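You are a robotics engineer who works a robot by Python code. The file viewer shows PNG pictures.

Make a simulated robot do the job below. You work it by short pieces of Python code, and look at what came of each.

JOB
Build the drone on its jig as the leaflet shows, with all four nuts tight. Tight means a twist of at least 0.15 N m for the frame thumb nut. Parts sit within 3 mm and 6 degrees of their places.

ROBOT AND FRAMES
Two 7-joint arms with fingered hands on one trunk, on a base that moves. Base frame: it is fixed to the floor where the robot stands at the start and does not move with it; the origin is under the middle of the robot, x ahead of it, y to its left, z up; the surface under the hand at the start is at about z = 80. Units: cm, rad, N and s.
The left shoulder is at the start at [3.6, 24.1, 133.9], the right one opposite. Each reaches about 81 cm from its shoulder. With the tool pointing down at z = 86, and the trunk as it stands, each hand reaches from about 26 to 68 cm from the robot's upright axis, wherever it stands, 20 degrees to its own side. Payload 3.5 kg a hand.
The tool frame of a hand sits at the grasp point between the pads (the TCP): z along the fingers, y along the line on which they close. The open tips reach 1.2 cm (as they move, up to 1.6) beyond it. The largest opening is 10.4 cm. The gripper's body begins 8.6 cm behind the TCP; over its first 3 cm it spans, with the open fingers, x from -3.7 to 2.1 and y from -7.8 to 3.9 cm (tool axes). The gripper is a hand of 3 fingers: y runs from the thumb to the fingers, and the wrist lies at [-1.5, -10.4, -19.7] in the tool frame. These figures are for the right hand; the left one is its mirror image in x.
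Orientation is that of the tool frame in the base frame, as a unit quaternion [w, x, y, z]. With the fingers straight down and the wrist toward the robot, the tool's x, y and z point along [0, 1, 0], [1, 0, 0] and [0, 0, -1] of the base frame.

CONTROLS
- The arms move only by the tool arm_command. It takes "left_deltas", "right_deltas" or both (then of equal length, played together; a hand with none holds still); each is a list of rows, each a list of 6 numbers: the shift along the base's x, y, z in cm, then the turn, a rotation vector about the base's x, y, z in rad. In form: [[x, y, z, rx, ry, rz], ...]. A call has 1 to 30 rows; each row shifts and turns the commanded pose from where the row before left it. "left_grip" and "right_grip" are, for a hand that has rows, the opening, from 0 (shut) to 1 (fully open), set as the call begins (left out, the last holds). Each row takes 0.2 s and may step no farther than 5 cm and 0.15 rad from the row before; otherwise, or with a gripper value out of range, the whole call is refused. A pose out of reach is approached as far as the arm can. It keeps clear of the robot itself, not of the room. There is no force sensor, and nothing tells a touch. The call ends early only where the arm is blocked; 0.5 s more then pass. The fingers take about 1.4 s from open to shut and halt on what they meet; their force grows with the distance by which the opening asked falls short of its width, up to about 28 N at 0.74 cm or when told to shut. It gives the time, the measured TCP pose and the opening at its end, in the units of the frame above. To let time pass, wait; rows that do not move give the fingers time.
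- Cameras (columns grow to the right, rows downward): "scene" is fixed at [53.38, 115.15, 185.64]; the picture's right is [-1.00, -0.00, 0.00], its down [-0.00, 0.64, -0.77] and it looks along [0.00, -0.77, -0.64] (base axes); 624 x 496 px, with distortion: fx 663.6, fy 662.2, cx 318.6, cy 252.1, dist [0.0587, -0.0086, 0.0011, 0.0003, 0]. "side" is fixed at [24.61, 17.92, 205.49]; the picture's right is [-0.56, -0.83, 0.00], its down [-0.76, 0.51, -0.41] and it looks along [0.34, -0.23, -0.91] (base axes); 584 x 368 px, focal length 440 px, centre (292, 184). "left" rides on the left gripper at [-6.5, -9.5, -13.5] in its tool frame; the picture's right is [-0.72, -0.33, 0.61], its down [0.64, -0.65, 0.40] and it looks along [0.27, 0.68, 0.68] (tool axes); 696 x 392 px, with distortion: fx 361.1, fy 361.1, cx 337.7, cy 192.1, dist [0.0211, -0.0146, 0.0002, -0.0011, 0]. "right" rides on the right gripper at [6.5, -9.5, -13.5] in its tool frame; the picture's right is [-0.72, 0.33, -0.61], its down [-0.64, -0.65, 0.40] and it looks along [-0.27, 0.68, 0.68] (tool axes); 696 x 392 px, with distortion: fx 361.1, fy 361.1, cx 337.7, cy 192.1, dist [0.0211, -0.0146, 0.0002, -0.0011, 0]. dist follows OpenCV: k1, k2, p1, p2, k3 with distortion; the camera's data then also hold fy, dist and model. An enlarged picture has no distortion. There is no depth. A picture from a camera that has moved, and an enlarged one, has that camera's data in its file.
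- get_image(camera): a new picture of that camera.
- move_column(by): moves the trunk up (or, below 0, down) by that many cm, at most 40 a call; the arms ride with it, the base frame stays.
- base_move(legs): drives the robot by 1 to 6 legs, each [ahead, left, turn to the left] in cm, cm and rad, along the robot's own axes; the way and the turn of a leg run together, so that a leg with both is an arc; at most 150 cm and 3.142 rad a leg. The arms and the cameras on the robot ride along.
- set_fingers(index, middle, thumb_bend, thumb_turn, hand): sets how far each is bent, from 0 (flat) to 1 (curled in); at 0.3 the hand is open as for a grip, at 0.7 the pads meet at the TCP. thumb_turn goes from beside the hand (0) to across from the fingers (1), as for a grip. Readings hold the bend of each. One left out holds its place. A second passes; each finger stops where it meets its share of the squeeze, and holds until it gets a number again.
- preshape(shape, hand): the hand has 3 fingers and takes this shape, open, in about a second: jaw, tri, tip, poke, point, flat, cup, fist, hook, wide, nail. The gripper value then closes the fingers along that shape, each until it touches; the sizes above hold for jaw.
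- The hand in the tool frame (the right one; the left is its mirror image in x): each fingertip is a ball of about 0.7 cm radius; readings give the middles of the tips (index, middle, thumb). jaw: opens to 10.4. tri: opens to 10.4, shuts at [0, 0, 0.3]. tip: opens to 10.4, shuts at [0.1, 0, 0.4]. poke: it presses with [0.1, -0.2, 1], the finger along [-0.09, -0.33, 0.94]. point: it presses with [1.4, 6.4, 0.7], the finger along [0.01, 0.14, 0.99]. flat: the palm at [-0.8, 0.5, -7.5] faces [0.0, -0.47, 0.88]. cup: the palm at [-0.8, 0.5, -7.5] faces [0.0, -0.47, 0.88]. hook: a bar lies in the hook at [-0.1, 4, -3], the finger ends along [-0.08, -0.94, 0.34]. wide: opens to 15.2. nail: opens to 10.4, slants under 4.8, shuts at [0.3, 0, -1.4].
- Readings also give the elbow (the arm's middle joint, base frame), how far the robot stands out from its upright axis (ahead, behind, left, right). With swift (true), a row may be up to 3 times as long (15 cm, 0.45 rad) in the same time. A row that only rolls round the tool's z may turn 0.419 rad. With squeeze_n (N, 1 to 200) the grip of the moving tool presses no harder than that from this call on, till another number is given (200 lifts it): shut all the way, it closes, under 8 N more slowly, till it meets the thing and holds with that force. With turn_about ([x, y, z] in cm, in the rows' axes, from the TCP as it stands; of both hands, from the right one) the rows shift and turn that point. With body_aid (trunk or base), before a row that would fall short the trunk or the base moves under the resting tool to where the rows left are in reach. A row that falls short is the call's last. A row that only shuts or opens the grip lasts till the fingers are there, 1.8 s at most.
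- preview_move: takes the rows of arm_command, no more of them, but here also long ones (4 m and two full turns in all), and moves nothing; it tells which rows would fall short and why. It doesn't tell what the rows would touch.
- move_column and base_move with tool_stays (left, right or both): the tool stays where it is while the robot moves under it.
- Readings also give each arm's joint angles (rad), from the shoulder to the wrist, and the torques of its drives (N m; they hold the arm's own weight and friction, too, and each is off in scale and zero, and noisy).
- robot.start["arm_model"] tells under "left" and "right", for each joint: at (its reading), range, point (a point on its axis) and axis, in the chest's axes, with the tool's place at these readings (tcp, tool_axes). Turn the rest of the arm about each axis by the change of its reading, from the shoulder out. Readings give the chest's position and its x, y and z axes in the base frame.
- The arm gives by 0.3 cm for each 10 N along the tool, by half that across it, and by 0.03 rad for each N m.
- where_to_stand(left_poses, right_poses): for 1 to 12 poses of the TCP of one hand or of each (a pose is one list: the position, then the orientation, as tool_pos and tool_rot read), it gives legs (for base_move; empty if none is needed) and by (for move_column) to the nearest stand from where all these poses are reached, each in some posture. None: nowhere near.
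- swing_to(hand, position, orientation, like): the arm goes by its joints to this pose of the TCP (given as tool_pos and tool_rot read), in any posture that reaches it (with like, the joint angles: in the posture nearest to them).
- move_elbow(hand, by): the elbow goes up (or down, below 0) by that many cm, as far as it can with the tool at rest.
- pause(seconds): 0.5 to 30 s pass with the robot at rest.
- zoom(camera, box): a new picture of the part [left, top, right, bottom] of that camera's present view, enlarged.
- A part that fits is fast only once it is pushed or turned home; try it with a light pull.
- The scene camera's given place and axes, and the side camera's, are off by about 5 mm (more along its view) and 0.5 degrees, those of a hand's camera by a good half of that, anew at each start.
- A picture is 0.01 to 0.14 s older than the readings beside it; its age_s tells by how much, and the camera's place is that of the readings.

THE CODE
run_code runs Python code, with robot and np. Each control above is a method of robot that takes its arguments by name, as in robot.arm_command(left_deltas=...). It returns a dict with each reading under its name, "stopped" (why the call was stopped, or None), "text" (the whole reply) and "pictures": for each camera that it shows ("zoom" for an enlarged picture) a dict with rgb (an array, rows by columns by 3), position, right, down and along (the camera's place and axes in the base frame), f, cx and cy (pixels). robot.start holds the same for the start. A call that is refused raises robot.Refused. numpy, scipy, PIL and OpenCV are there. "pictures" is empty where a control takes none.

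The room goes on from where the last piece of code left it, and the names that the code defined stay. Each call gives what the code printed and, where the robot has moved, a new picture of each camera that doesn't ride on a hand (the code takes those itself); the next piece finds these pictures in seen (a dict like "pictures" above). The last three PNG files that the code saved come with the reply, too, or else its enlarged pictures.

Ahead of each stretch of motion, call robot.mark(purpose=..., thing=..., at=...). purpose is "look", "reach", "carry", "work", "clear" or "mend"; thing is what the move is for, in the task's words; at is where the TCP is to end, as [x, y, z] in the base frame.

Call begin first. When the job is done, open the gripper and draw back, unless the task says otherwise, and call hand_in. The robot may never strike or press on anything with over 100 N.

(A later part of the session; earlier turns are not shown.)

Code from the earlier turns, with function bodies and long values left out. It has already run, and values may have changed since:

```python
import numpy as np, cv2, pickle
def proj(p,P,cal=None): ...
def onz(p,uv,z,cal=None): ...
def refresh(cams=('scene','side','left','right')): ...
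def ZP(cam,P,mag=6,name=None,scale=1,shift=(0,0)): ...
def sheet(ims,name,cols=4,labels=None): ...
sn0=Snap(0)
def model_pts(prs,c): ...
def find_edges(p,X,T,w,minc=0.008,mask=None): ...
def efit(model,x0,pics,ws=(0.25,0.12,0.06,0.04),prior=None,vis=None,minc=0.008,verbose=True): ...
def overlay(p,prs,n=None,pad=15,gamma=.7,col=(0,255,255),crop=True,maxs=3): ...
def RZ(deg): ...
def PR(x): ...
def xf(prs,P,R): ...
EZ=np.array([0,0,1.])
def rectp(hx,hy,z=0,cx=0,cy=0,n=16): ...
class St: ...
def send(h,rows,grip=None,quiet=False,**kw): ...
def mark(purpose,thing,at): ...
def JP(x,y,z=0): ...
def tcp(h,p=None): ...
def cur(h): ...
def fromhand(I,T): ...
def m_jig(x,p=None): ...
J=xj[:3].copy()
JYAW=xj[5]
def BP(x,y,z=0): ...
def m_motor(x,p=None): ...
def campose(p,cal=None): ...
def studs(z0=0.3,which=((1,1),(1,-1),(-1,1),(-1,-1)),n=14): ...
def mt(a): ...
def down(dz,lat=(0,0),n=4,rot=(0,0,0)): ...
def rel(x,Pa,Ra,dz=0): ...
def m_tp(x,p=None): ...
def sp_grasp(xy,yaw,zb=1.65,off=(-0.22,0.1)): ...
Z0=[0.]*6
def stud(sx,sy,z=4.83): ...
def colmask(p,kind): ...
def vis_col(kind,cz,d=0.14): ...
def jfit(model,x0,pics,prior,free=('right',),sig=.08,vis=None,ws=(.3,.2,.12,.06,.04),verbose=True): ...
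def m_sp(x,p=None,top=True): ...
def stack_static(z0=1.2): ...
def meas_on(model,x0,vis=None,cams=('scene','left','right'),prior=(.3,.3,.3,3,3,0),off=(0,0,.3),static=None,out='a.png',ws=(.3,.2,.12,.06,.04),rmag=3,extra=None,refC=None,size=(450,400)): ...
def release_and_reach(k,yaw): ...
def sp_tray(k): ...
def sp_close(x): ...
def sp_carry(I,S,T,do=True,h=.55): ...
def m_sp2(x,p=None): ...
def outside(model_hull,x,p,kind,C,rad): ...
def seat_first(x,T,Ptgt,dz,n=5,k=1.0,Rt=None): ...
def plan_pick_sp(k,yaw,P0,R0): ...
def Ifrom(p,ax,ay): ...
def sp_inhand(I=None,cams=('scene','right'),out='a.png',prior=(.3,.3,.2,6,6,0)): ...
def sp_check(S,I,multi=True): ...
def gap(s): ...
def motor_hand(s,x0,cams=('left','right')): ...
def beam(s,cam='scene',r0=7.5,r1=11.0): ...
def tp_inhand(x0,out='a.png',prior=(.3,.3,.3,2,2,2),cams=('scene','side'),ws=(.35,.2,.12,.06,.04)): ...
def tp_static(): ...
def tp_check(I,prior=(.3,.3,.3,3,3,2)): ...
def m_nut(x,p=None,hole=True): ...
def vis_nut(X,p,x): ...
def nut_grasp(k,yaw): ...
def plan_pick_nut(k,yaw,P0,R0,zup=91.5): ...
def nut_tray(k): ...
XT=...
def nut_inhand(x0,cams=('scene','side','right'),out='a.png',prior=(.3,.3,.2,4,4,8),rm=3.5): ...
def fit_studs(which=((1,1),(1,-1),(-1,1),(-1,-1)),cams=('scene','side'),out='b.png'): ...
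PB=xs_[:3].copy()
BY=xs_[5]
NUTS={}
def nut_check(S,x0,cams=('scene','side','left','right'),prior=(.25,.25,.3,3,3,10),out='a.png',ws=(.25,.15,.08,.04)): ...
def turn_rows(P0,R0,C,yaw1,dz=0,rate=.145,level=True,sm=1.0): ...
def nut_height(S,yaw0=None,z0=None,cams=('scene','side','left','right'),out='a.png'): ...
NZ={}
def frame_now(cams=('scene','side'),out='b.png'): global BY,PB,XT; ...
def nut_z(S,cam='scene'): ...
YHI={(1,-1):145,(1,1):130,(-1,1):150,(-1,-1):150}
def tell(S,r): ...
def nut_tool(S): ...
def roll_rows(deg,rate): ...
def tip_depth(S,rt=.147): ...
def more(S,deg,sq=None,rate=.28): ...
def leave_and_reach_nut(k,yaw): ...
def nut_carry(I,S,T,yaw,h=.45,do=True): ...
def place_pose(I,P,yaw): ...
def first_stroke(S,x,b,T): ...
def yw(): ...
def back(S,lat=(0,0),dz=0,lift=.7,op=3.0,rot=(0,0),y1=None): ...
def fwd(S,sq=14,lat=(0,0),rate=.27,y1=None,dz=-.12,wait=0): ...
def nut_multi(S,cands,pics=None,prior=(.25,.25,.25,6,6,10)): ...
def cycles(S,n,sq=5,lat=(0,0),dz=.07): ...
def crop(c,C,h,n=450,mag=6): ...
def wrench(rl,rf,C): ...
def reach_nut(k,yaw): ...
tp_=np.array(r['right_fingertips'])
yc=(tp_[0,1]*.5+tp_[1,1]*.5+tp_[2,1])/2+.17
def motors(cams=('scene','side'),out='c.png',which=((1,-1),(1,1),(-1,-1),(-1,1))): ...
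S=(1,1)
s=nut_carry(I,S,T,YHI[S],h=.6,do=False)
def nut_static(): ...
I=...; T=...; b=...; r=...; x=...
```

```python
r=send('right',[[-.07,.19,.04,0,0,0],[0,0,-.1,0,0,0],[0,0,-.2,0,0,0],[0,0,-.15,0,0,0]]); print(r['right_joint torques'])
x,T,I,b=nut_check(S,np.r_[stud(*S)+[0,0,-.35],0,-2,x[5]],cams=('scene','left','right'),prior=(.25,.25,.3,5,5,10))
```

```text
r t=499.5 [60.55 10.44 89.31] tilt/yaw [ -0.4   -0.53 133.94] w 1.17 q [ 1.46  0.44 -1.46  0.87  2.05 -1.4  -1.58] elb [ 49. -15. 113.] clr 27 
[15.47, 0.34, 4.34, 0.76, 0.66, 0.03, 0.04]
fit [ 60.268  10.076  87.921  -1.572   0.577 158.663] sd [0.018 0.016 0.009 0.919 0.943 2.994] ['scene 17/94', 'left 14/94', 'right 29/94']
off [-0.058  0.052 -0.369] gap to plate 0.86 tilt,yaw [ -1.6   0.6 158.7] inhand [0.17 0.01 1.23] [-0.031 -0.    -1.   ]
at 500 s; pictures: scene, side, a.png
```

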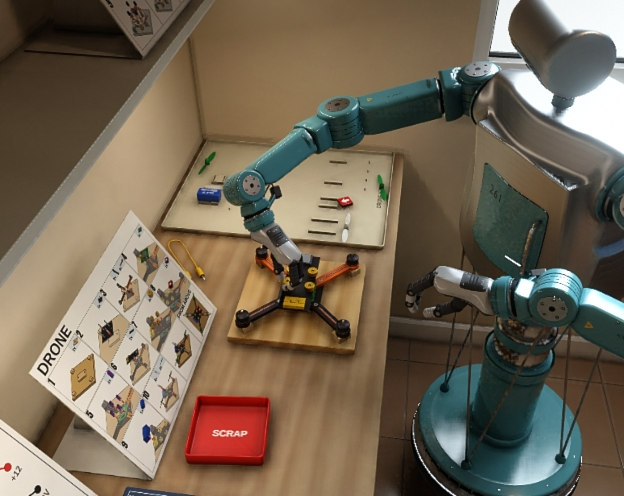

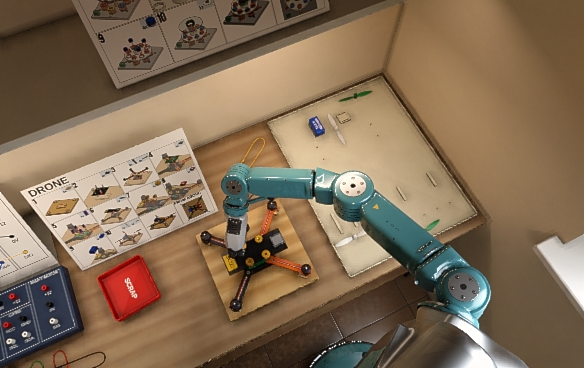

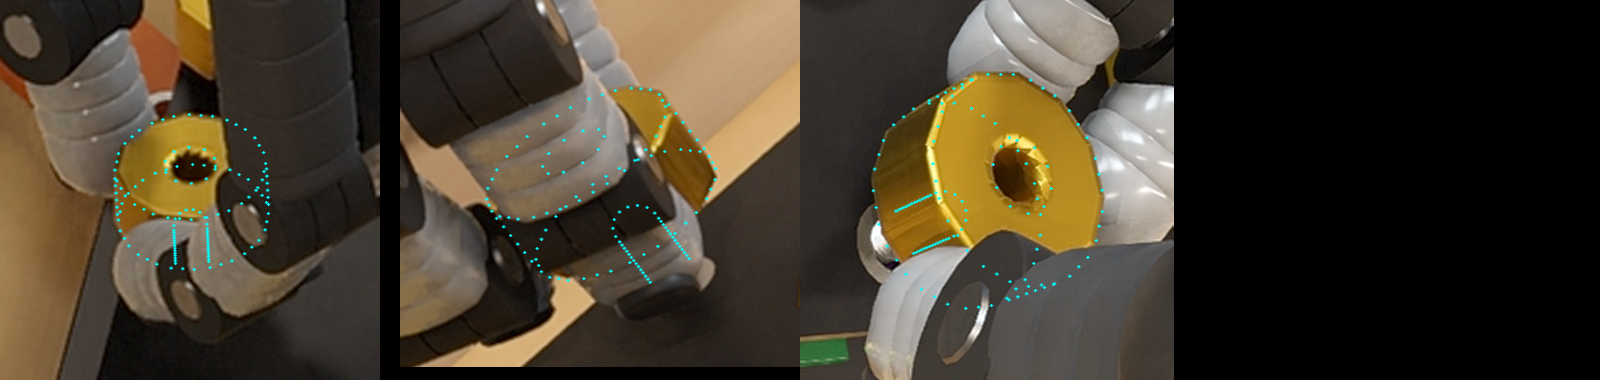

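```python
r=down(.86-.3+.15,(.03,-.05),3); print(r['right_joint torques'])
x,T,I,b=nut_check(S,np.r_[stud(*S)[:2],XT[2]+.3,0,0,x[5]],cams=('scene','left','right'),prior=(.15,.15,.2,3,3,10))
YLO=-35
if .2<x[2]-XT[2]<.4 and np.abs(x[3:5]).max()<3.5:
    NUTS[S]=1; NZ[S]=87.3; mark('work','thumb nut',cur('right')[0]-[0,0,.3])
    off=T[1]@np.r_[I[0][:2]+[.05,0],0]; rows=roll_rows(YLO-yw(),.27)
    try: r=send('right',rows,grip=0,squeeze_n=5,turn_about=[float(v) for v in off])
    except robot.Refused as e:
        print(e); P0,R0=cur('right'); r=send('right',turn_rows(P0,R0,P0+off,YLO,level=False)[0],grip=0,squeeze_n=5)
    tell(S,r); x_,t,im=nut_tool(S); sheet([im],'b.png',1)
```

```text
r t=500.6 [60.49 10.18 88.63] tilt/yaw [ -0.15  -0.55 133.94] w 1.12 q [ 1.45  0.44 -1.46  0.86  2.04 -1.4  -1.59] elb [ 48. -15. 113.] clr 27 
[13.87, 1.47, 3.35, 0.56, 0.16, -0.3, 0.04]
fit [ 60.347  10.069  87.329   0.167  -3.061 159.253] sd [0.018 0.018 0.01  0.906 0.985 2.408] ['scene 14/94', 'left 13/94', 'right 31/94']
off [ 0.022  0.045 -0.961] gap to plate 0.27 tilt,yaw [  0.2  -3.1 159.3] inhand [0.07 0.05 1.26] [ 0.034  0.025 -0.999]
r t=503.6 [60.16 10.13 88.68] tilt/yaw [  0.2    0.36 -35.23] w 1.12 q [ 1.41  0.36 -1.52  1.48  0.77 -1.84  2.12] elb [ 48. -13. 111.] clr 25 
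t 503.6 tcp-stud [-0.11 -0.    1.51] ang [  0.2   0.4 -35.1] w 1.12 elb 111 q6 -1.84 tq [-0.32, -0.21, 0.01] 
   in tool [0.05 0.25 1.56] faces: world 22.9 hand 28.0 [28, 20, 28]
at 504 s; pictures: scene, side, a.png, b.png
```

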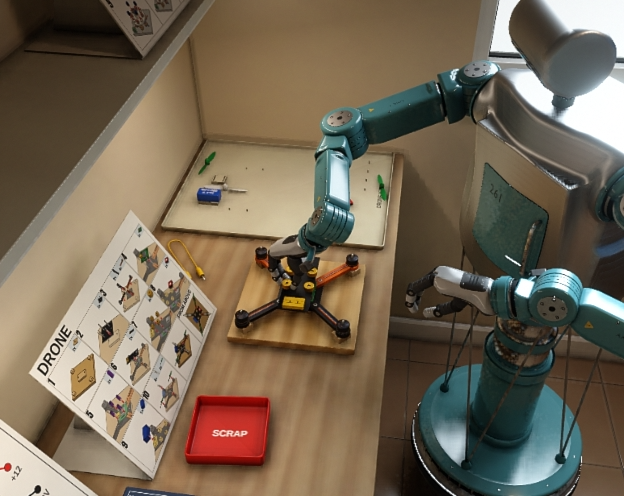

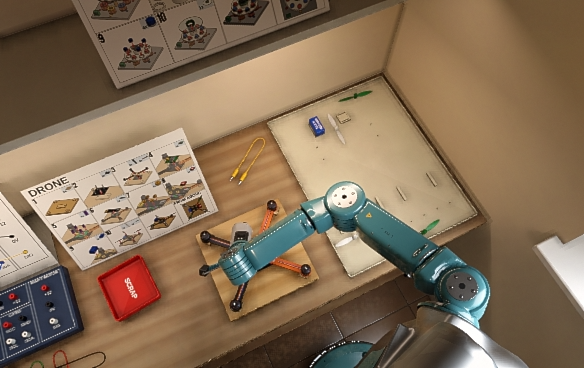

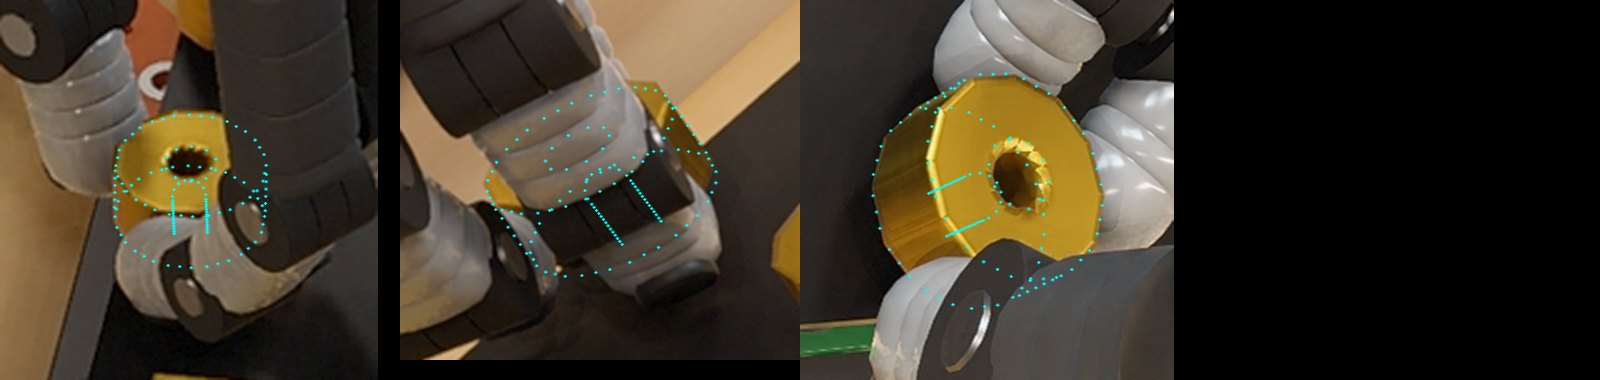

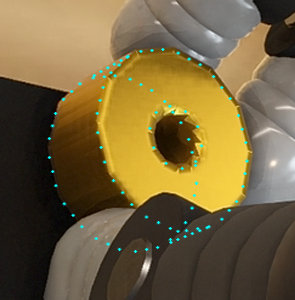

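```python
YLO=-41; cycles(S,4,lat=(.11,.07),dz=.085)
```

```text
t 506.5 tcp-stud [-0.12 -0.09  1.55] ang [ -0.1  -0.1 134.1] w 2.98 elb 113 q6 -1.39 tq [0.54, 0.01, 0.08] 
   in tool [-0.15 -0.03  1.19] faces: world 22.4 hand 8.3 [43, 34, 44]
t 510.9 tcp-stud [0.01 0.08 1.43] ang [  0.2   0.5 -41. ] w 1.37 elb 112 q6 -1.85 tq [-0.44, -0.55, 0.08] 
   in tool [-0.21  0.23  1.53] faces: world 2.3 hand 13.2 [23, 22, 19]
   tip depth 0.010 (far edge 0.138, width 0.01, side 0.29)
t 513.8 tcp-stud [-0.25 -0.16  1.46] ang [ -0.1   0.  134. ] w 3.0 elb 113 q6 -1.39 tq [0.52, 0.01, 0.08] 
   in tool [-0.2  -0.1   1.28] faces: world 3.0 hand 19.1 [39, 39, 25]
t 517.9 tcp-stud [0.06 0.07 1.47] ang [  0.1   0.3 -41.4] w 1.31 elb 112 q6 -1.87 tq [0.19, -0.8, -0.09] 
   in tool [-0.24  0.07  1.56] faces: world 8.3 hand 19.6 [27, 27, 24]
   tip depth 0.500 (far edge -0.290, width 0.08, side -0.06)
t 520.8 tcp-stud [-0.04 -0.12  1.32] ang [ -0.1  -0.2 134.6] w 2.93 elb 113 q6 -1.40 tq [0.54, 0.03, 0.09] 
   in tool [-0.08  0.07  1.14] faces: world 7.7 hand 23.1 [37, 36, 36]
t 525.0 tcp-stud [0.11 0.01 1.27] ang [  0.2   0.5 -41.2] w 1.15 elb 112 q6 -1.85 tq [-0.35, -0.41, 0.01] 
   in tool [-0.16  0.21  1.44] faces: world 5.4 hand 16.6 [22, 22, 17]
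   tip depth 0.445 (far edge -0.245, width 0.42, side 0.01)
t 527.9 tcp-stud [ 0.06 -0.25  1.4 ] ang [  0.   -0.4 134. ] w 2.92 elb 113 q6 -1.39 tq [0.56, 0.05, 0.07] 
   in tool [-0.03  0.13  1.21] faces: world 3.0 hand 19.0 [40, 39, 33]
t 532.1 tcp-stud [ 0.07 -0.01  1.21] ang [ -0.1   0.2 -41.1] w 1.28 elb 112 q6 -1.87 tq [-0.75, -0.26, 0.07] 
   in tool [-0.15  0.18  1.43] faces: world 17.7 hand 28.8 [20, 22, 21]
   tip depth 0.423 (far edge -0.230, width 0.28, side 0.04)
at 532 s; pictures: scene, side, a.png
```

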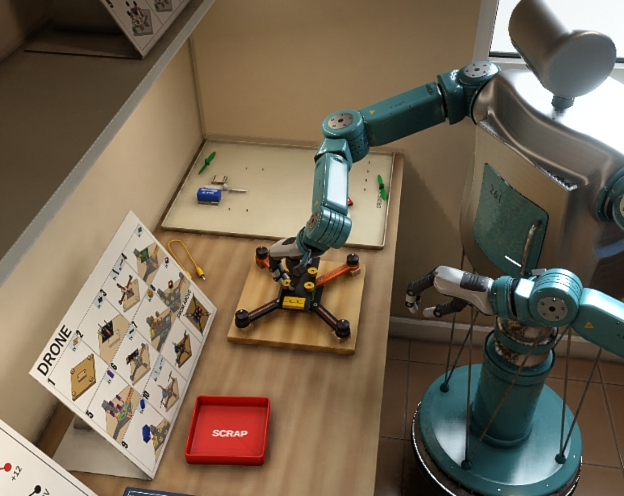

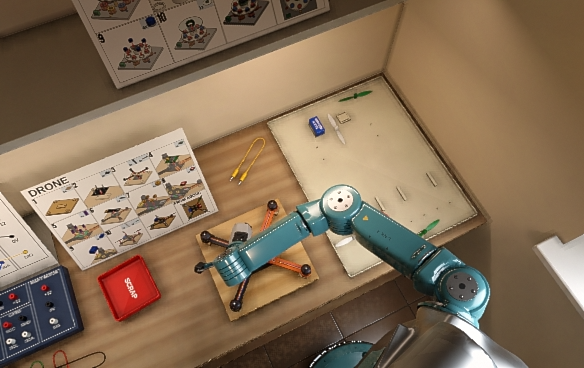

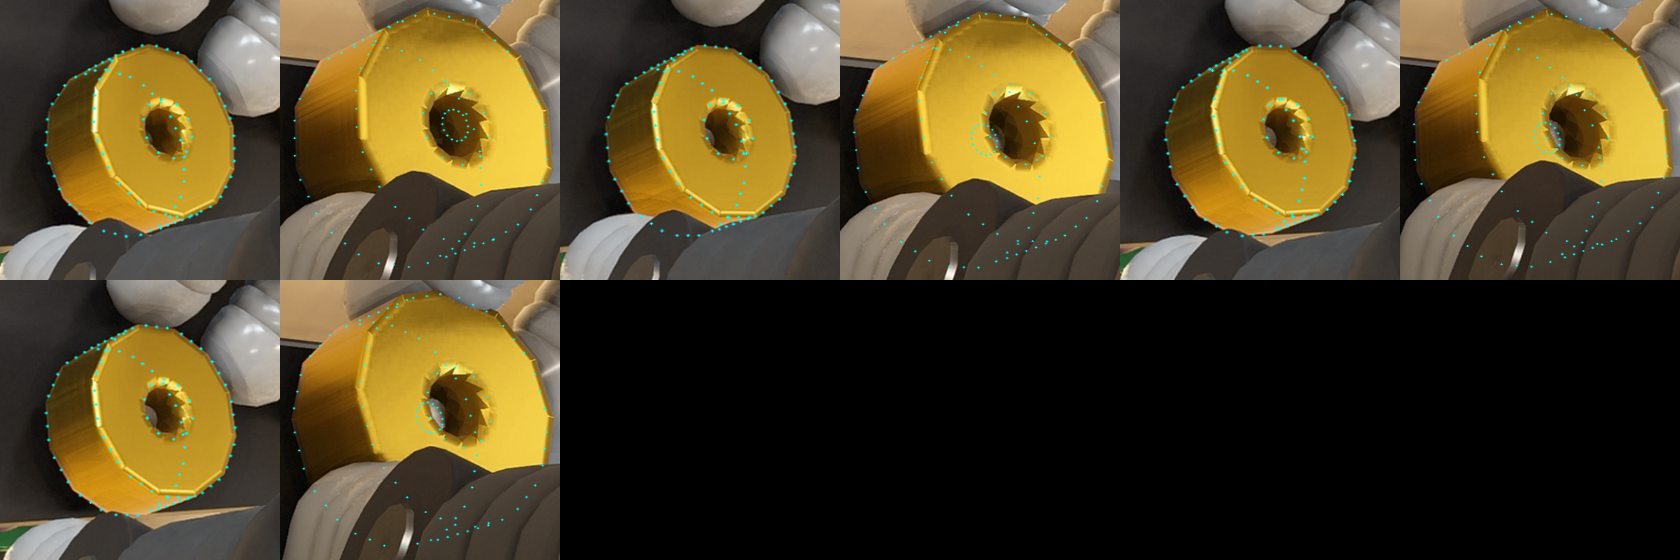

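```python
cycles(S,4,dz=.115)
```

```text
t 535.1 tcp-stud [-0.   -0.09  1.39] ang [  0.2  -0.4 134.2] w 2.89 elb 113 q6 -1.39 tq [0.53, 0.0, 0.11] 
   in tool [-0.07  0.04  1.28] faces: world 18.5 hand 4.3 [37, 38, 39]
t 539.2 tcp-stud [0.09 0.03 1.38] ang [  0.4   0.4 -41.5] w 1.03 elb 112 q6 -1.85 tq [-0.37, -0.5, 0.03] 
   in tool [-0.2   0.24  1.54] faces: world 28.4 hand 9.9 [21, 20, 20]
   tip depth 0.351 (far edge -0.160, width 0.45, side -0.01)
t 542.1 tcp-stud [-0.1  -0.24  1.41] ang [  0.   -0.4 134.4] w 3.0 elb 113 q6 -1.39 tq [0.51, 0.03, 0.08] 
   in tool [-0.14 -0.    1.26] faces: world 27.1 hand 12.7 [39, 30, 39]
t 546.3 tcp-stud [0.05 0.18 1.47] ang [  0.    0.6 -41.2] w 1.0 elb 112 q6 -1.86 tq [-0.23, -0.77, -0.05] 
   in tool [-0.23  0.17  1.45] faces: world 2.3 hand 13.5 [22, 22, 20]
   tip depth 0.363 (far edge -0.175, width 0.47, side 0.01)
t 549.2 tcp-stud [-0.06 -0.2   1.31] ang [ -0.   -0.4 134. ] w 3.08 elb 113 q6 -1.39 tq [0.52, 0.05, 0.1] 
   in tool [-0.1  -0.09  1.13] faces: world 2.0 hand 17.9 [40, 40, 36]
t 553.4 tcp-stud [-0.14  0.07  1.38] ang [ -0.2   0.3 -41.1] w 0.11 elb 112 q6 -1.87 tq [-0.23, -0.21, 0.0] 
   in tool [-0.06  0.12  1.54] faces: world 8.6 hand 19.7 [18, 18, 16]
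   tip depth 0.276 (far edge -0.095, width 0.63, side -0.01)
t 556.4 tcp-stud [ 0.   -0.05  1.4 ] ang [ -0.2  -0.4 134.3] w 3.04 elb 113 q6 -1.39 tq [0.46, 0.06, 0.12] 
   in tool [-0.15 -0.02  1.21] faces: world 8.8 hand 24.5 [34, 34, 34]
t 561.0 tcp-stud [0.06 0.01 1.31] ang [  0.3   0.5 -41.1] w 1.13 elb 113 q6 -1.84 tq [-0.57, -0.35, 0.06] 
   in tool [-0.    0.09  1.47] faces: world 18.3 hand 29.5 [15, 21, 19]
   tip depth 0.269 (far edge -0.085, width 0.48, side 0.03)
at 561 s; pictures: scene, side, a.png
```

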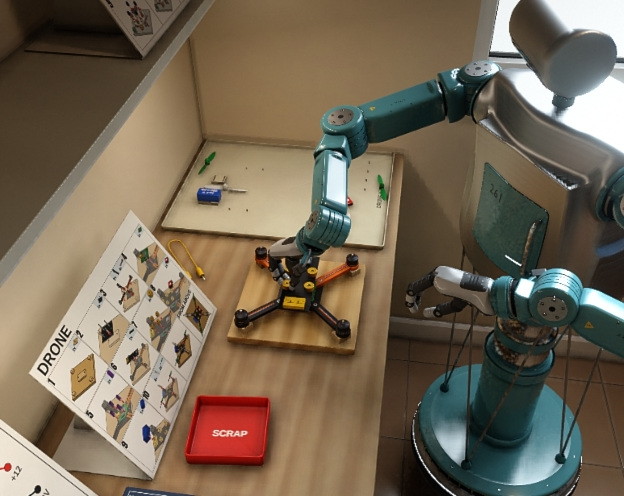

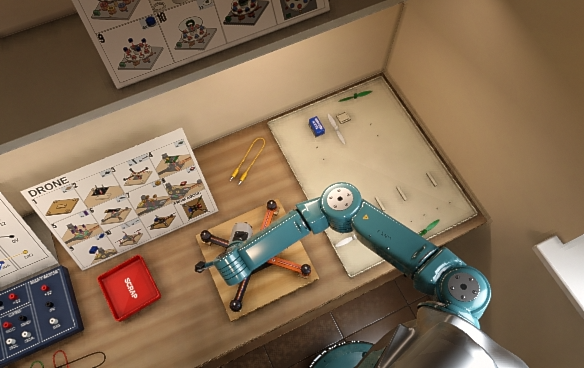

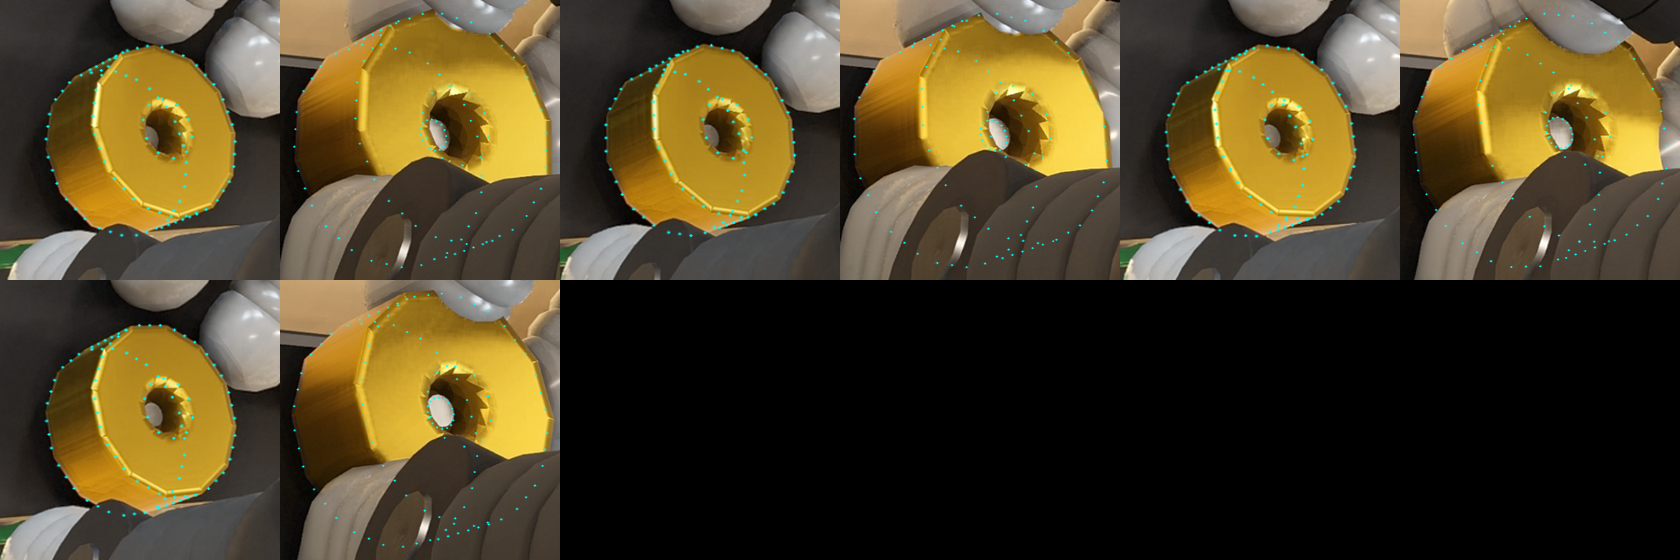

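```python
r=back(S,dz=.1); tell(S,r); d,t,im1=tip_depth(S)
def frame_now(cams=('scene','side'),out='b.png'):
    global XT,PB,BY
    refresh(cams); pics=[ZP(c,PB+[0,0,3.6]) for c in cams]
    def mt(x,p=None): t=m_tp(x); return t[:4]+t[12:]
    XT=efit(mt,XT,pics,ws=(.2,.12,.06,.04),prior=[.1,.1,.1,1,1,1])
    def m(x,p=None):
        P,R=PR(x); o=[]; q=rectp(4.8,4.8)
        for a in(1,-1):
            for b in(1,-1): o+=[('circ',(a*2.4,b*2.4,5.0),EZ,1.07,20)]
        return xf(o+[q[1],q[3]],P,R)
    x=efit(m,np.r_[PB[:2],83.46,0,0,BY],pics,ws=(.15,.08,.04),prior=[.1,.1,0,0,0,.7]); print('plate',(x-np.r_[J+[0,0,.3],0,0,JYAW]).round(2)); PB=x[:3].copy(); BY=x[5]
    if out: sheet([overlay(p,m(x)+mt(XT),(700,560)) for p in pics],out,2)
frame_now(); MOT=motors()
sheet([im1],'a.png',1)
```

```text
t 564.2 tcp-stud [ 0.11 -0.06  1.41] ang [  0.1  -0.3 134.1] w 2.79 elb 113 q6 -1.38 tq [0.68, -0.12, 0.04] 
   in tool [-0.11  0.05  1.29] faces: world 18.1 hand 4.0 [34, 41, 40]
   tip depth 0.311 (far edge -0.130, width 0.28, side -0.01)
fit [57.756  8.024 87.047  0.209  0.053 -7.723] sd [0.005 0.008 0.012 0.082 0.221 0.048] ['scene 94/144', 'side 85/144']
fit [57.701  8.009 83.46   0.     0.    -8.298] sd [0.005 0.008 0.    0.    0.    0.113] ['scene 73/112', 'side 70/112']
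plate [ 0.09 -0.08  0.02  0.    0.    0.06]
(1, -1) [67.02 -3.76 84.35] vs jig: ccw 0.47 radial 0.12 | vs plate: ccw 0.44 radial 0.00 71
(1, 1) [69.84 16.9  84.37] vs jig: ccw -0.23 radial 0.07 | vs plate: ccw -0.12 radial 0.05 90
(-1, -1) [45.82 -1.08 84.35] vs jig: ccw 0.32 radial -0.07 | vs plate: ccw 0.19 radial -0.05 98
(-1, 1) [48.56 19.94 84.34] vs jig: ccw 0.19 radial -0.09 | vs plate: ccw 0.20 radial 0.03 89
at 564 s; pictures: scene, side, b.png, c.png, a.png
```

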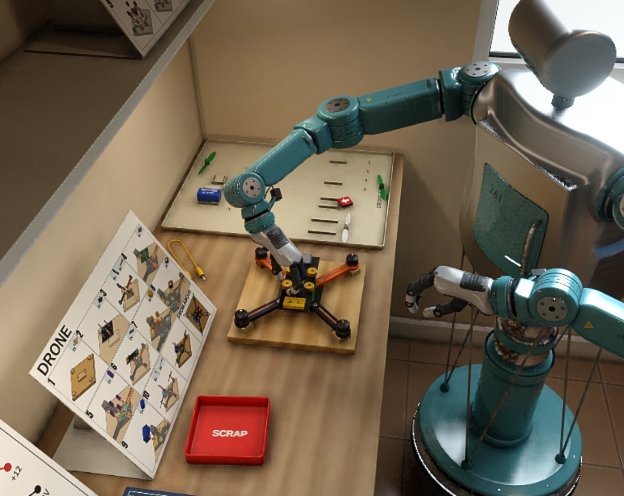

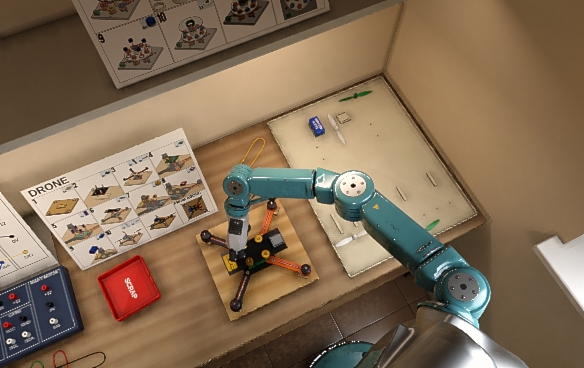

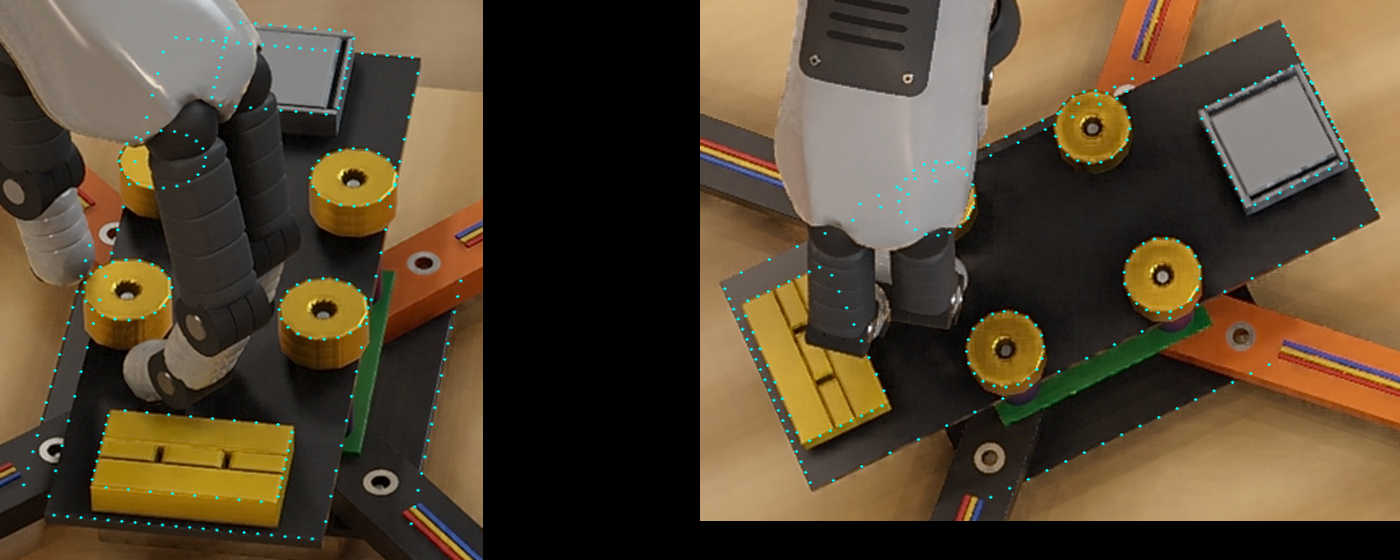

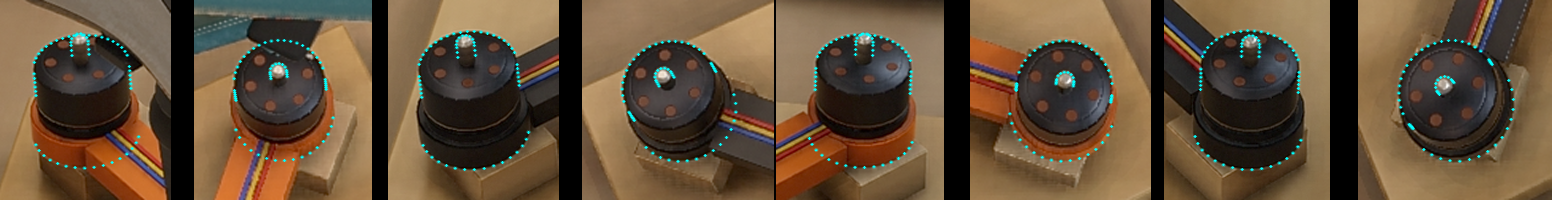

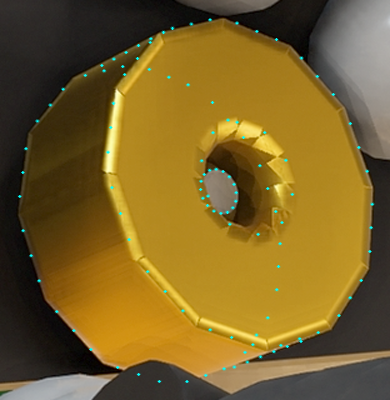

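```python
def firm(S,sq=18,y1=None,rate=.25):
    rl=fwd(S,sq=sq,wait=1,y1=y1,rate=rate); tell(S,rl); print('   tips',rl['right_fingertips'])
    refresh(('right',)); a=crop('right',np.r_[stud(*S)[:2],88.0],3,400,mag=2.2)
    rf=send('right',[Z0],grip=3.0/10.4,quiet=True); tell(S,rf); wrench(rl,rf,np.r_[stud(*S)[:2],88.05])
    d,t,im=tip_depth(S); sheet([a,im],'a.png',2); return d
d=firm(S)
```

```text
t 568.5 tcp-stud [-0.02  0.13  1.21] ang [  0.3   0.3 -41.2] w 0.6 elb 112 q6 -1.85 tq [-0.85, -0.48, 0.05] 
   tips [[0.85, 0.72, 0.39], [-1.07, 0.67, 0.3], [-0.38, -1.15, 0.1]]
t 569.8 tcp-stud [0.01 0.12 1.35] ang [  0.3   0.4 -41. ] w 2.81 elb 112 q6 -1.85 tq [-0.45, -0.31, 0.04] 
dtau [ 0.03  0.35 -0.57 -0.65 -0.4  -0.17  0.01] F [ 1.8 -0.9 -0.7] twist cw -0.036 +- 0.074 res [-0.1 -1.2 -0.7 -0.2 -0.4 -0.4  0.1]
   in tool [-0.22  0.14  1.5 ] faces: world 22.7 hand 3.7 [30, 26, 33]
   tip depth 0.243 (far edge -0.065, width 0.32, side -0.01)
at 570 s; pictures: scene, side, a.png
```

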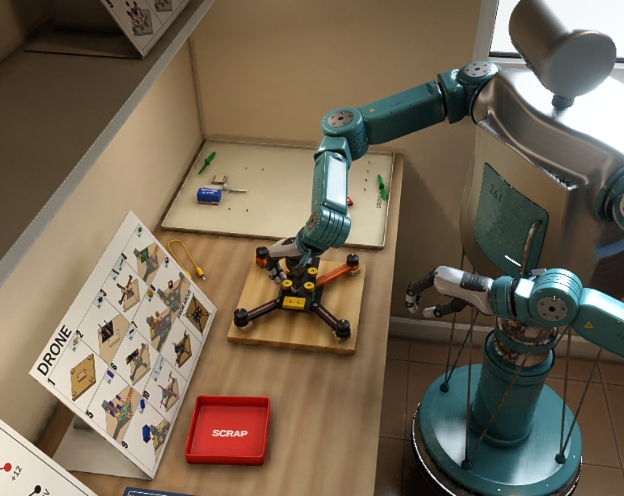

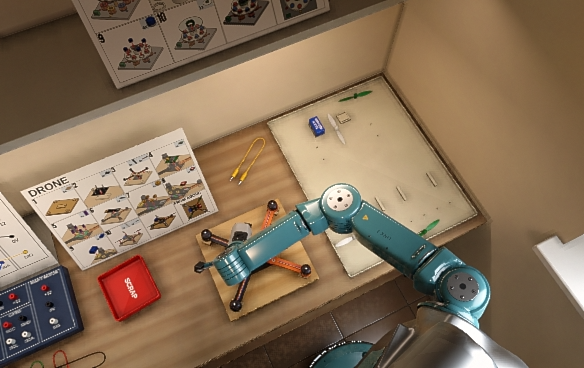

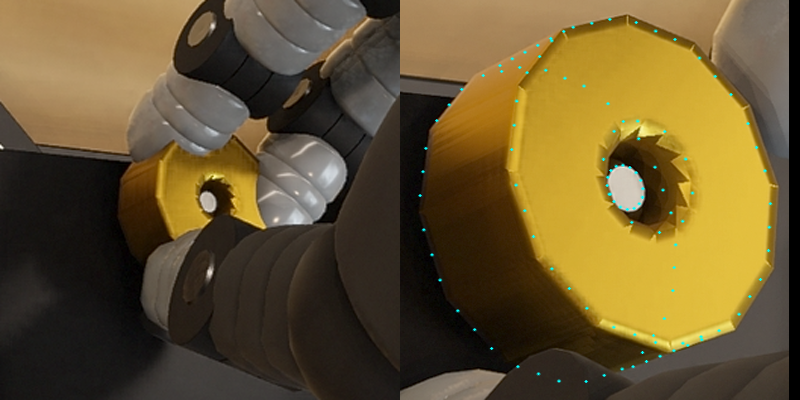

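```python
r=back(S,dz=.1); tell(S,r); d,t,im=tip_depth(S)
d=firm(S)
```

```text
t 572.7 tcp-stud [-0.23 -0.21  1.34] ang [ -0.2  -0.5 133.9] w 2.88 elb 113 q6 -1.39 tq [0.53, 0.07, 0.06] 
   in tool [-0.2  -0.06  1.34] faces: world 22.4 hand 8.5 [38, 27, 38]
   tip depth 0.276 (far edge -0.095, width 0.29, side -0.01)
t 577.3 tcp-stud [ 0.63 -0.14  1.34] ang [  0.4  -0.5 -41.2] w 0.09 elb 111 q6 -1.86 tq [1.2, 0.16, -0.09] 
   tips [[0.5, 0.1, 0.22], [-1.2, 0.47, 0.38], [1.22, 0.46, -0.36]]
t 578.4 tcp-stud [-0.02  0.1   1.16] ang [  0.3   0.1 -41. ] w 3.06 elb 112 q6 -1.87 tq [-0.38, -0.36, 0.0] 
dtau [-1.89 -3.72  0.1   2.96  1.58  0.52 -0.09] F [-8.2  3.6  0.1] twist cw 0.095 +- 0.075 res [-0.2  0.7 -0.7  1.6 -0.5 -0.   0.3]
   in tool [-0.55  0.31  1.55] faces: world 18.2 hand 29.2 [30, 32, 34]
   tip depth 0.191 (far edge -0.025, width 0.32, side -0.03)
at 578 s; pictures: scene, side, a.png
```

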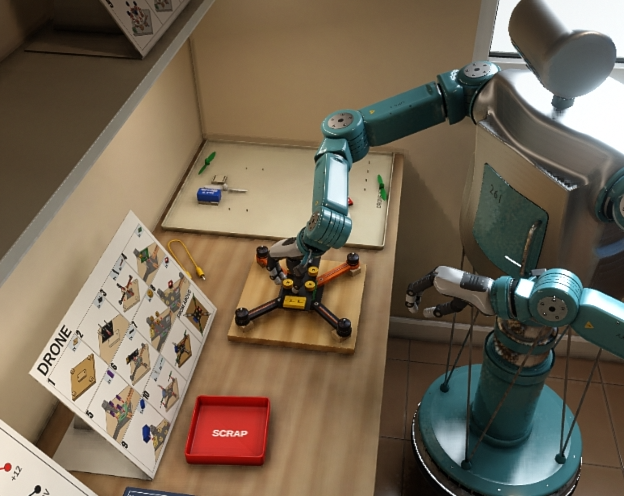

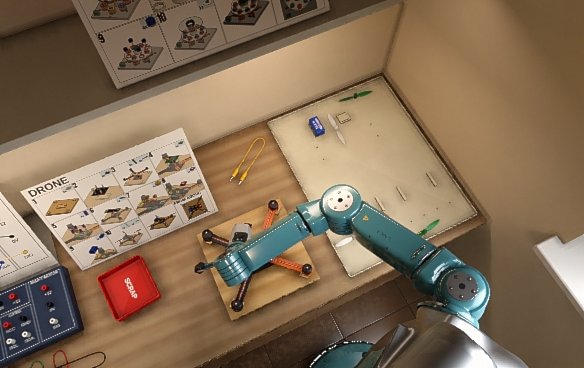

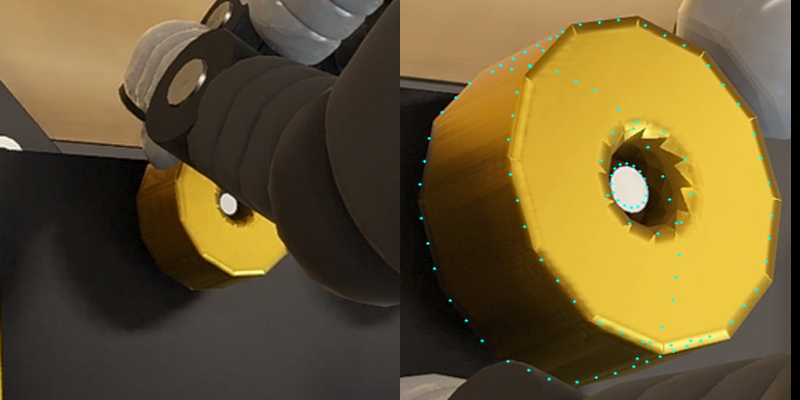

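```python
refresh(); sheet([ZP('scene',PB+[0,0,1],3.5)['rgb'],ZP('side',PB+[0,0,1],3.5)['rgb']],'a.png',2)
sheet([ZP('left',PB+[0,0,1],5)['rgb'],ZP('left',PB+[0,0,1],2.2)['rgb']],'b.png',2)
MOT=motors()
pics=[ZP(c,J,3) for c in('scene','side')]
xj=efit(m_jig,np.r_[J,0,0,JYAW],pics,ws=(.4,.2,.12,.06),prior=[.3,.3,.1,0,0,1]); print(xj-np.r_[J,0,0,JYAW])
```

```text
(1, -1) [66.77 -4.1  84.37] vs jig: ccw 0.07 radial 0.25 | vs plate: ccw 0.03 radial 0.13 80
(1, 1) [69.71 16.79 84.45] vs jig: ccw -0.24 radial -0.11 | vs plate: ccw -0.14 radial -0.13 50
(-1, -1) [45.7  -1.08 84.64] vs jig: ccw 0.26 radial 0.03 | vs plate: ccw 0.12 radial 0.05 68
(-1, 1) [48.34 19.63 84.35] vs jig: ccw 0.55 radial -0.21 | vs plate: ccw 0.55 radial -0.09 85
fit [ 57.477   8.123  83.369   0.      0.    -10.27 ] sd [0.014 0.018 0.029 0.    0.    0.226] ['scene 57/116', 'side 35/116']
[-0.136  0.03   0.226  0.     0.    -1.915]
at 578 s; pictures: a.png, b.png, c.png
```

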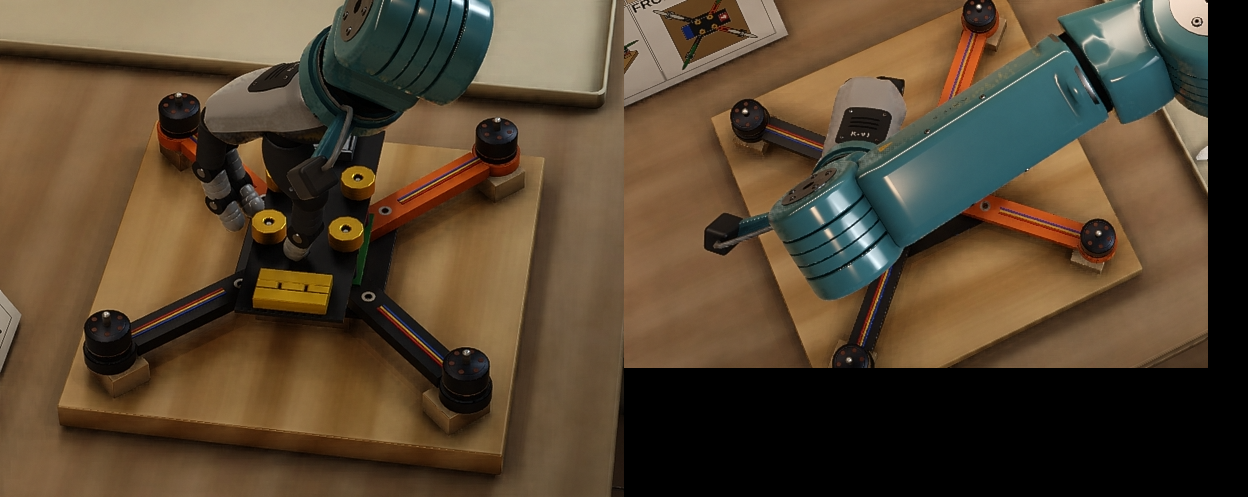

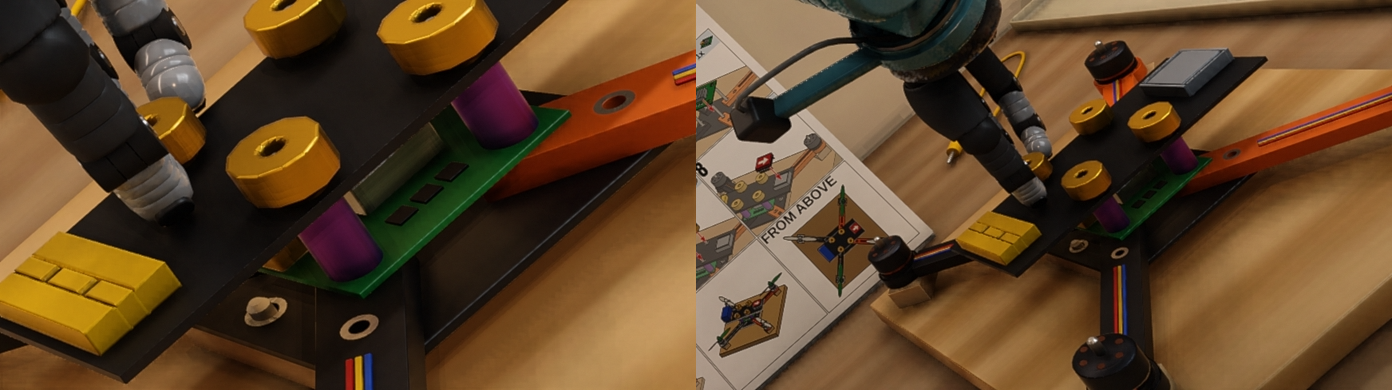

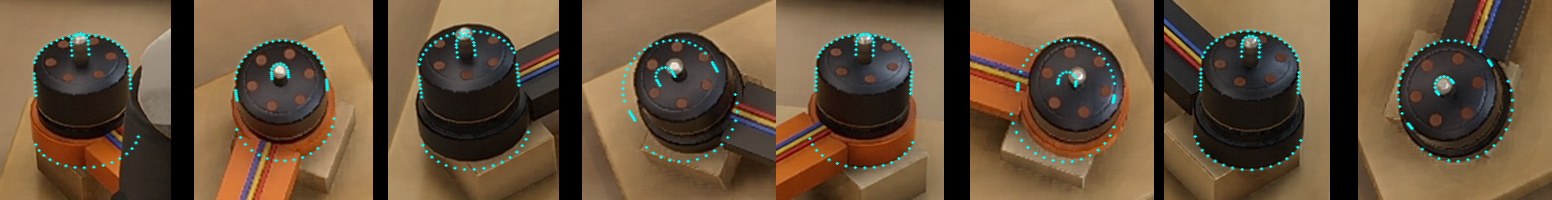

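```python
def m_board(x,p=None):
    P,R=PR(x); hx,hy=x[6:8] if len(x)>6 else BD
    return xf(rectp(hx,hy,0,n=30),P,R)
p0=[seen0[c] for c in('scene','side')] if 'seen0' in globals() else [sn0.full[c] for c in('scene','side')]
c=[onz(p0[0],uv,81.6) for uv in((228,337),(354,351),(367,259),(253,253))]; print(np.round(c,1))
pics=[ZP(c,J,3) for c in('scene','side')]
xb0=efit(m_board,np.r_[J[:2],81.6,0,0,JYAW,13.5,13.5],p0,ws=(1.5,.8,.4,.25),prior=[.1,.1,.7,0,0,.5,1,1])
xb1=efit(m_board,np.r_[J[:2],xb0[2],0,0,JYAW,xb0[6:]],pics,ws=(.8,.4,.25,.12,.06),prior=[1,1,.3,0,0,2,.2,.2])
sheet([overlay(p,m_board(xb0),(400,400)) for p in p0]+[overlay(p,m_board(xb1),(400,400)) for p in pics],'a.png',4)
```

```text
[[72.7 19.3 81.6]
 [46.3 23.3 81.6]
 [42.  -5.8 81.6]
 [69.5 -8.2 81.6]]
fit [57.554  8.095 81.854  0.     0.    -8.47  13.459 13.465] sd [0.024 0.048 0.058 0.    0.    0.132 0.024 0.036] ['scene 115/120', 'side 68/120']
fit [57.526  7.727 81.879  0.     0.    -8.628 13.461 13.464] sd [0.009 0.012 0.029 0.    0.    0.047 0.008 0.011] ['scene 84/120', 'side 102/120']
at 578 s; pictures: a.png
```

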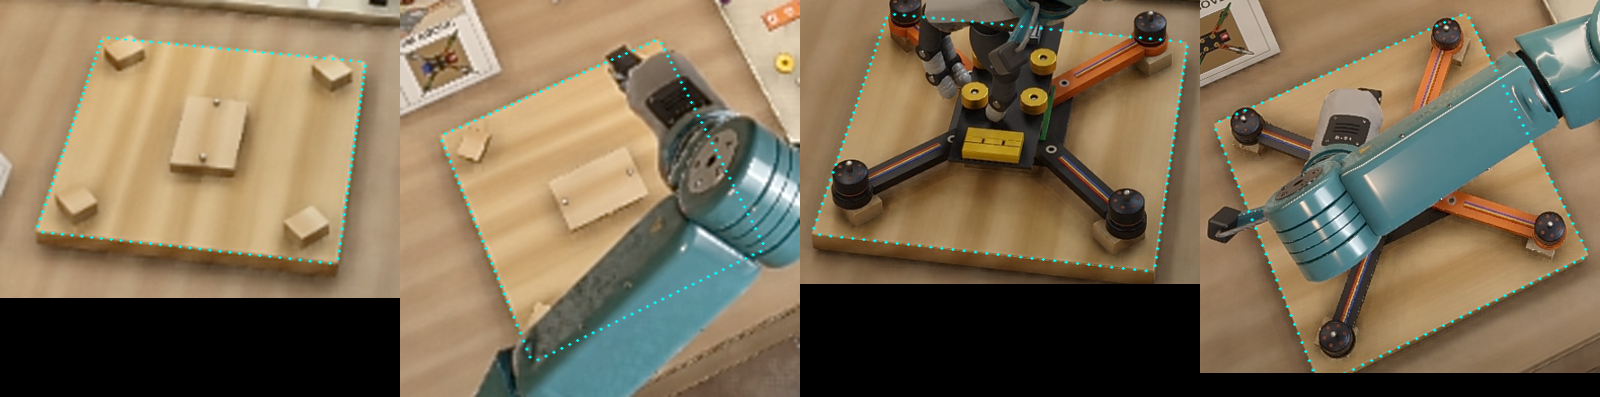

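```python
BD=[13.46,13.465]; J0,JYAW0=J.copy(),JYAW; XB0=np.r_[57.58,8.093,81.87,0,0,-8.40]
def jig_now(verbose=True):
    global J,JYAW,XB
    refresh(('scene','side')); pics=[ZP(c,J,3) for c in('scene','side')]
    XB=efit(m_board,np.r_[J[:2],81.87,0,0,JYAW],pics,ws=(.5,.25,.12,.06),prior=[.5,.5,0,0,0,1.5],verbose=verbose)
    J=np.r_[XB[:2]+(J0[:2]-XB0[:2]),J0[2]]; JYAW=XB[5]+(JYAW0-XB0[5]); print('jig moved',(J-J0)[:2].round(2),round(JYAW-JYAW0,2))
jig_now()
PB=PB+[-.05,-.3,0]; XT[:2]+=[-.05,-.3]
frame_now(); frame_now(); MOT=motors()
def nuts_now(which=None,cams=('scene','side'),out='a.png'):
    refresh(cams); ims=[]; Pt,Rt=PR(XT); o={}
    for s in which or ((1,1),(1,-1),(-1,1),(-1,-1)):
        x0=np.r_[stud(*s)[:2],87.07,0,0,0]; pics=[ZP(c,x0[:3]+[0,0,.7]) for c in cams]; cand=[]
        for y in(0,10,20):
            x0[5]=y; xx=efit(m_nut,x0,pics,ws=(.15,.08,.04,.03),prior=(.06,.06,.1,0,0,10),vis=vis_nut,verbose=False); sc_=0
            for p in pics:
                X,Tn=model_pts(m_nut(xx,p),campose(p)[1]); e,nn,ok,sc=find_edges(p,X,Tn,.05); ok&=vis_nut(X,p,xx); sc_+=np.exp(-((((proj(p,X)-e)*nn).sum(1)/sc)[ok]/.02)**2).sum()
            cand.append((sc_,xx))
        sc_,x=max(cand,key=lambda c:c[0]); o[s]=x; print(s,'z %.3f over plate %.3f faces %.1f'%(x[2],((x[:3]-Pt)@Rt)[2],(x[5]-BY)%30),'xy',(x[:2]-stud(*s)[:2]).round(2),round(sc_)); ims+=[overlay(p,m_nut(x),(200,200),pad=12,maxs=4) for p in pics]
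    sheet(ims,out,8); return o
NN=nuts_now()
```

```text
fit [57.528  7.726 81.87   0.     0.    -8.63 ] sd [0.008 0.01  0.    0.    0.    0.047] ['scene 87/120', 'side 102/120']
jig moved [-0.05 -0.37] -0.23
fit [57.635  7.735 87.04   0.26   0.992 -7.93 ] sd [0.009 0.017 0.019 0.106 0.385 0.074] ['scene 69/144', 'side 17/144']
fit [57.506  7.744 83.46   0.     0.    -8.363] sd [0.007 0.011 0.    0.    0.    0.143] ['scene 71/112', 'side 30/112']
plate [-0.06  0.02  0.02  0.    0.    0.22]
fit [57.626  7.731 87.026  0.399  1.431 -7.976] sd [0.008 0.019 0.02  0.094 0.275 0.063] ['scene 68/144', 'side 26/144']
fit [57.496  7.728 83.46   0.     0.    -8.396] sd [0.008 0.01  0.    0.    0.    0.147] ['scene 71/112', 'side 29/112']
plate [-0.07  0.    0.02  0.    0.    0.19]
(1, -1) [66.76 -4.1  84.37] vs jig: ccw 0.39 radial -0.02 | vs plate: ccw 0.39 radial 0.02 83
(1, 1) [69.77 16.4  84.37] vs jig: ccw -0.26 radial -0.02 | vs plate: ccw -0.35 radial 0.03 91
(-1, -1) [45.68 -1.42 84.34] vs jig: ccw 0.31 radial -0.01 | vs plate: ccw 0.30 radial -0.06 94
(-1, 1) [48.34 19.61 84.34] vs jig: ccw 0.36 radial 0.04 | vs plate: ccw 0.26 radial -0.00 89
(1, 1) z 87.096 over plate 0.120 faces 26.1 xy [0.02 0.01] 39
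(1, -1) z 87.000 over plate 0.039 faces 7.4 xy [-0.02 -0.06] 14
(-1, 1) z 87.139 over plate 0.039 faces 29.7 xy [0.01 0.04] 38
(-1, -1) z 87.051 over plate -0.033 faces 16.5 xy [-0.01 -0.02] 36
at 578 s; pictures: b.png, c.png, a.png
```

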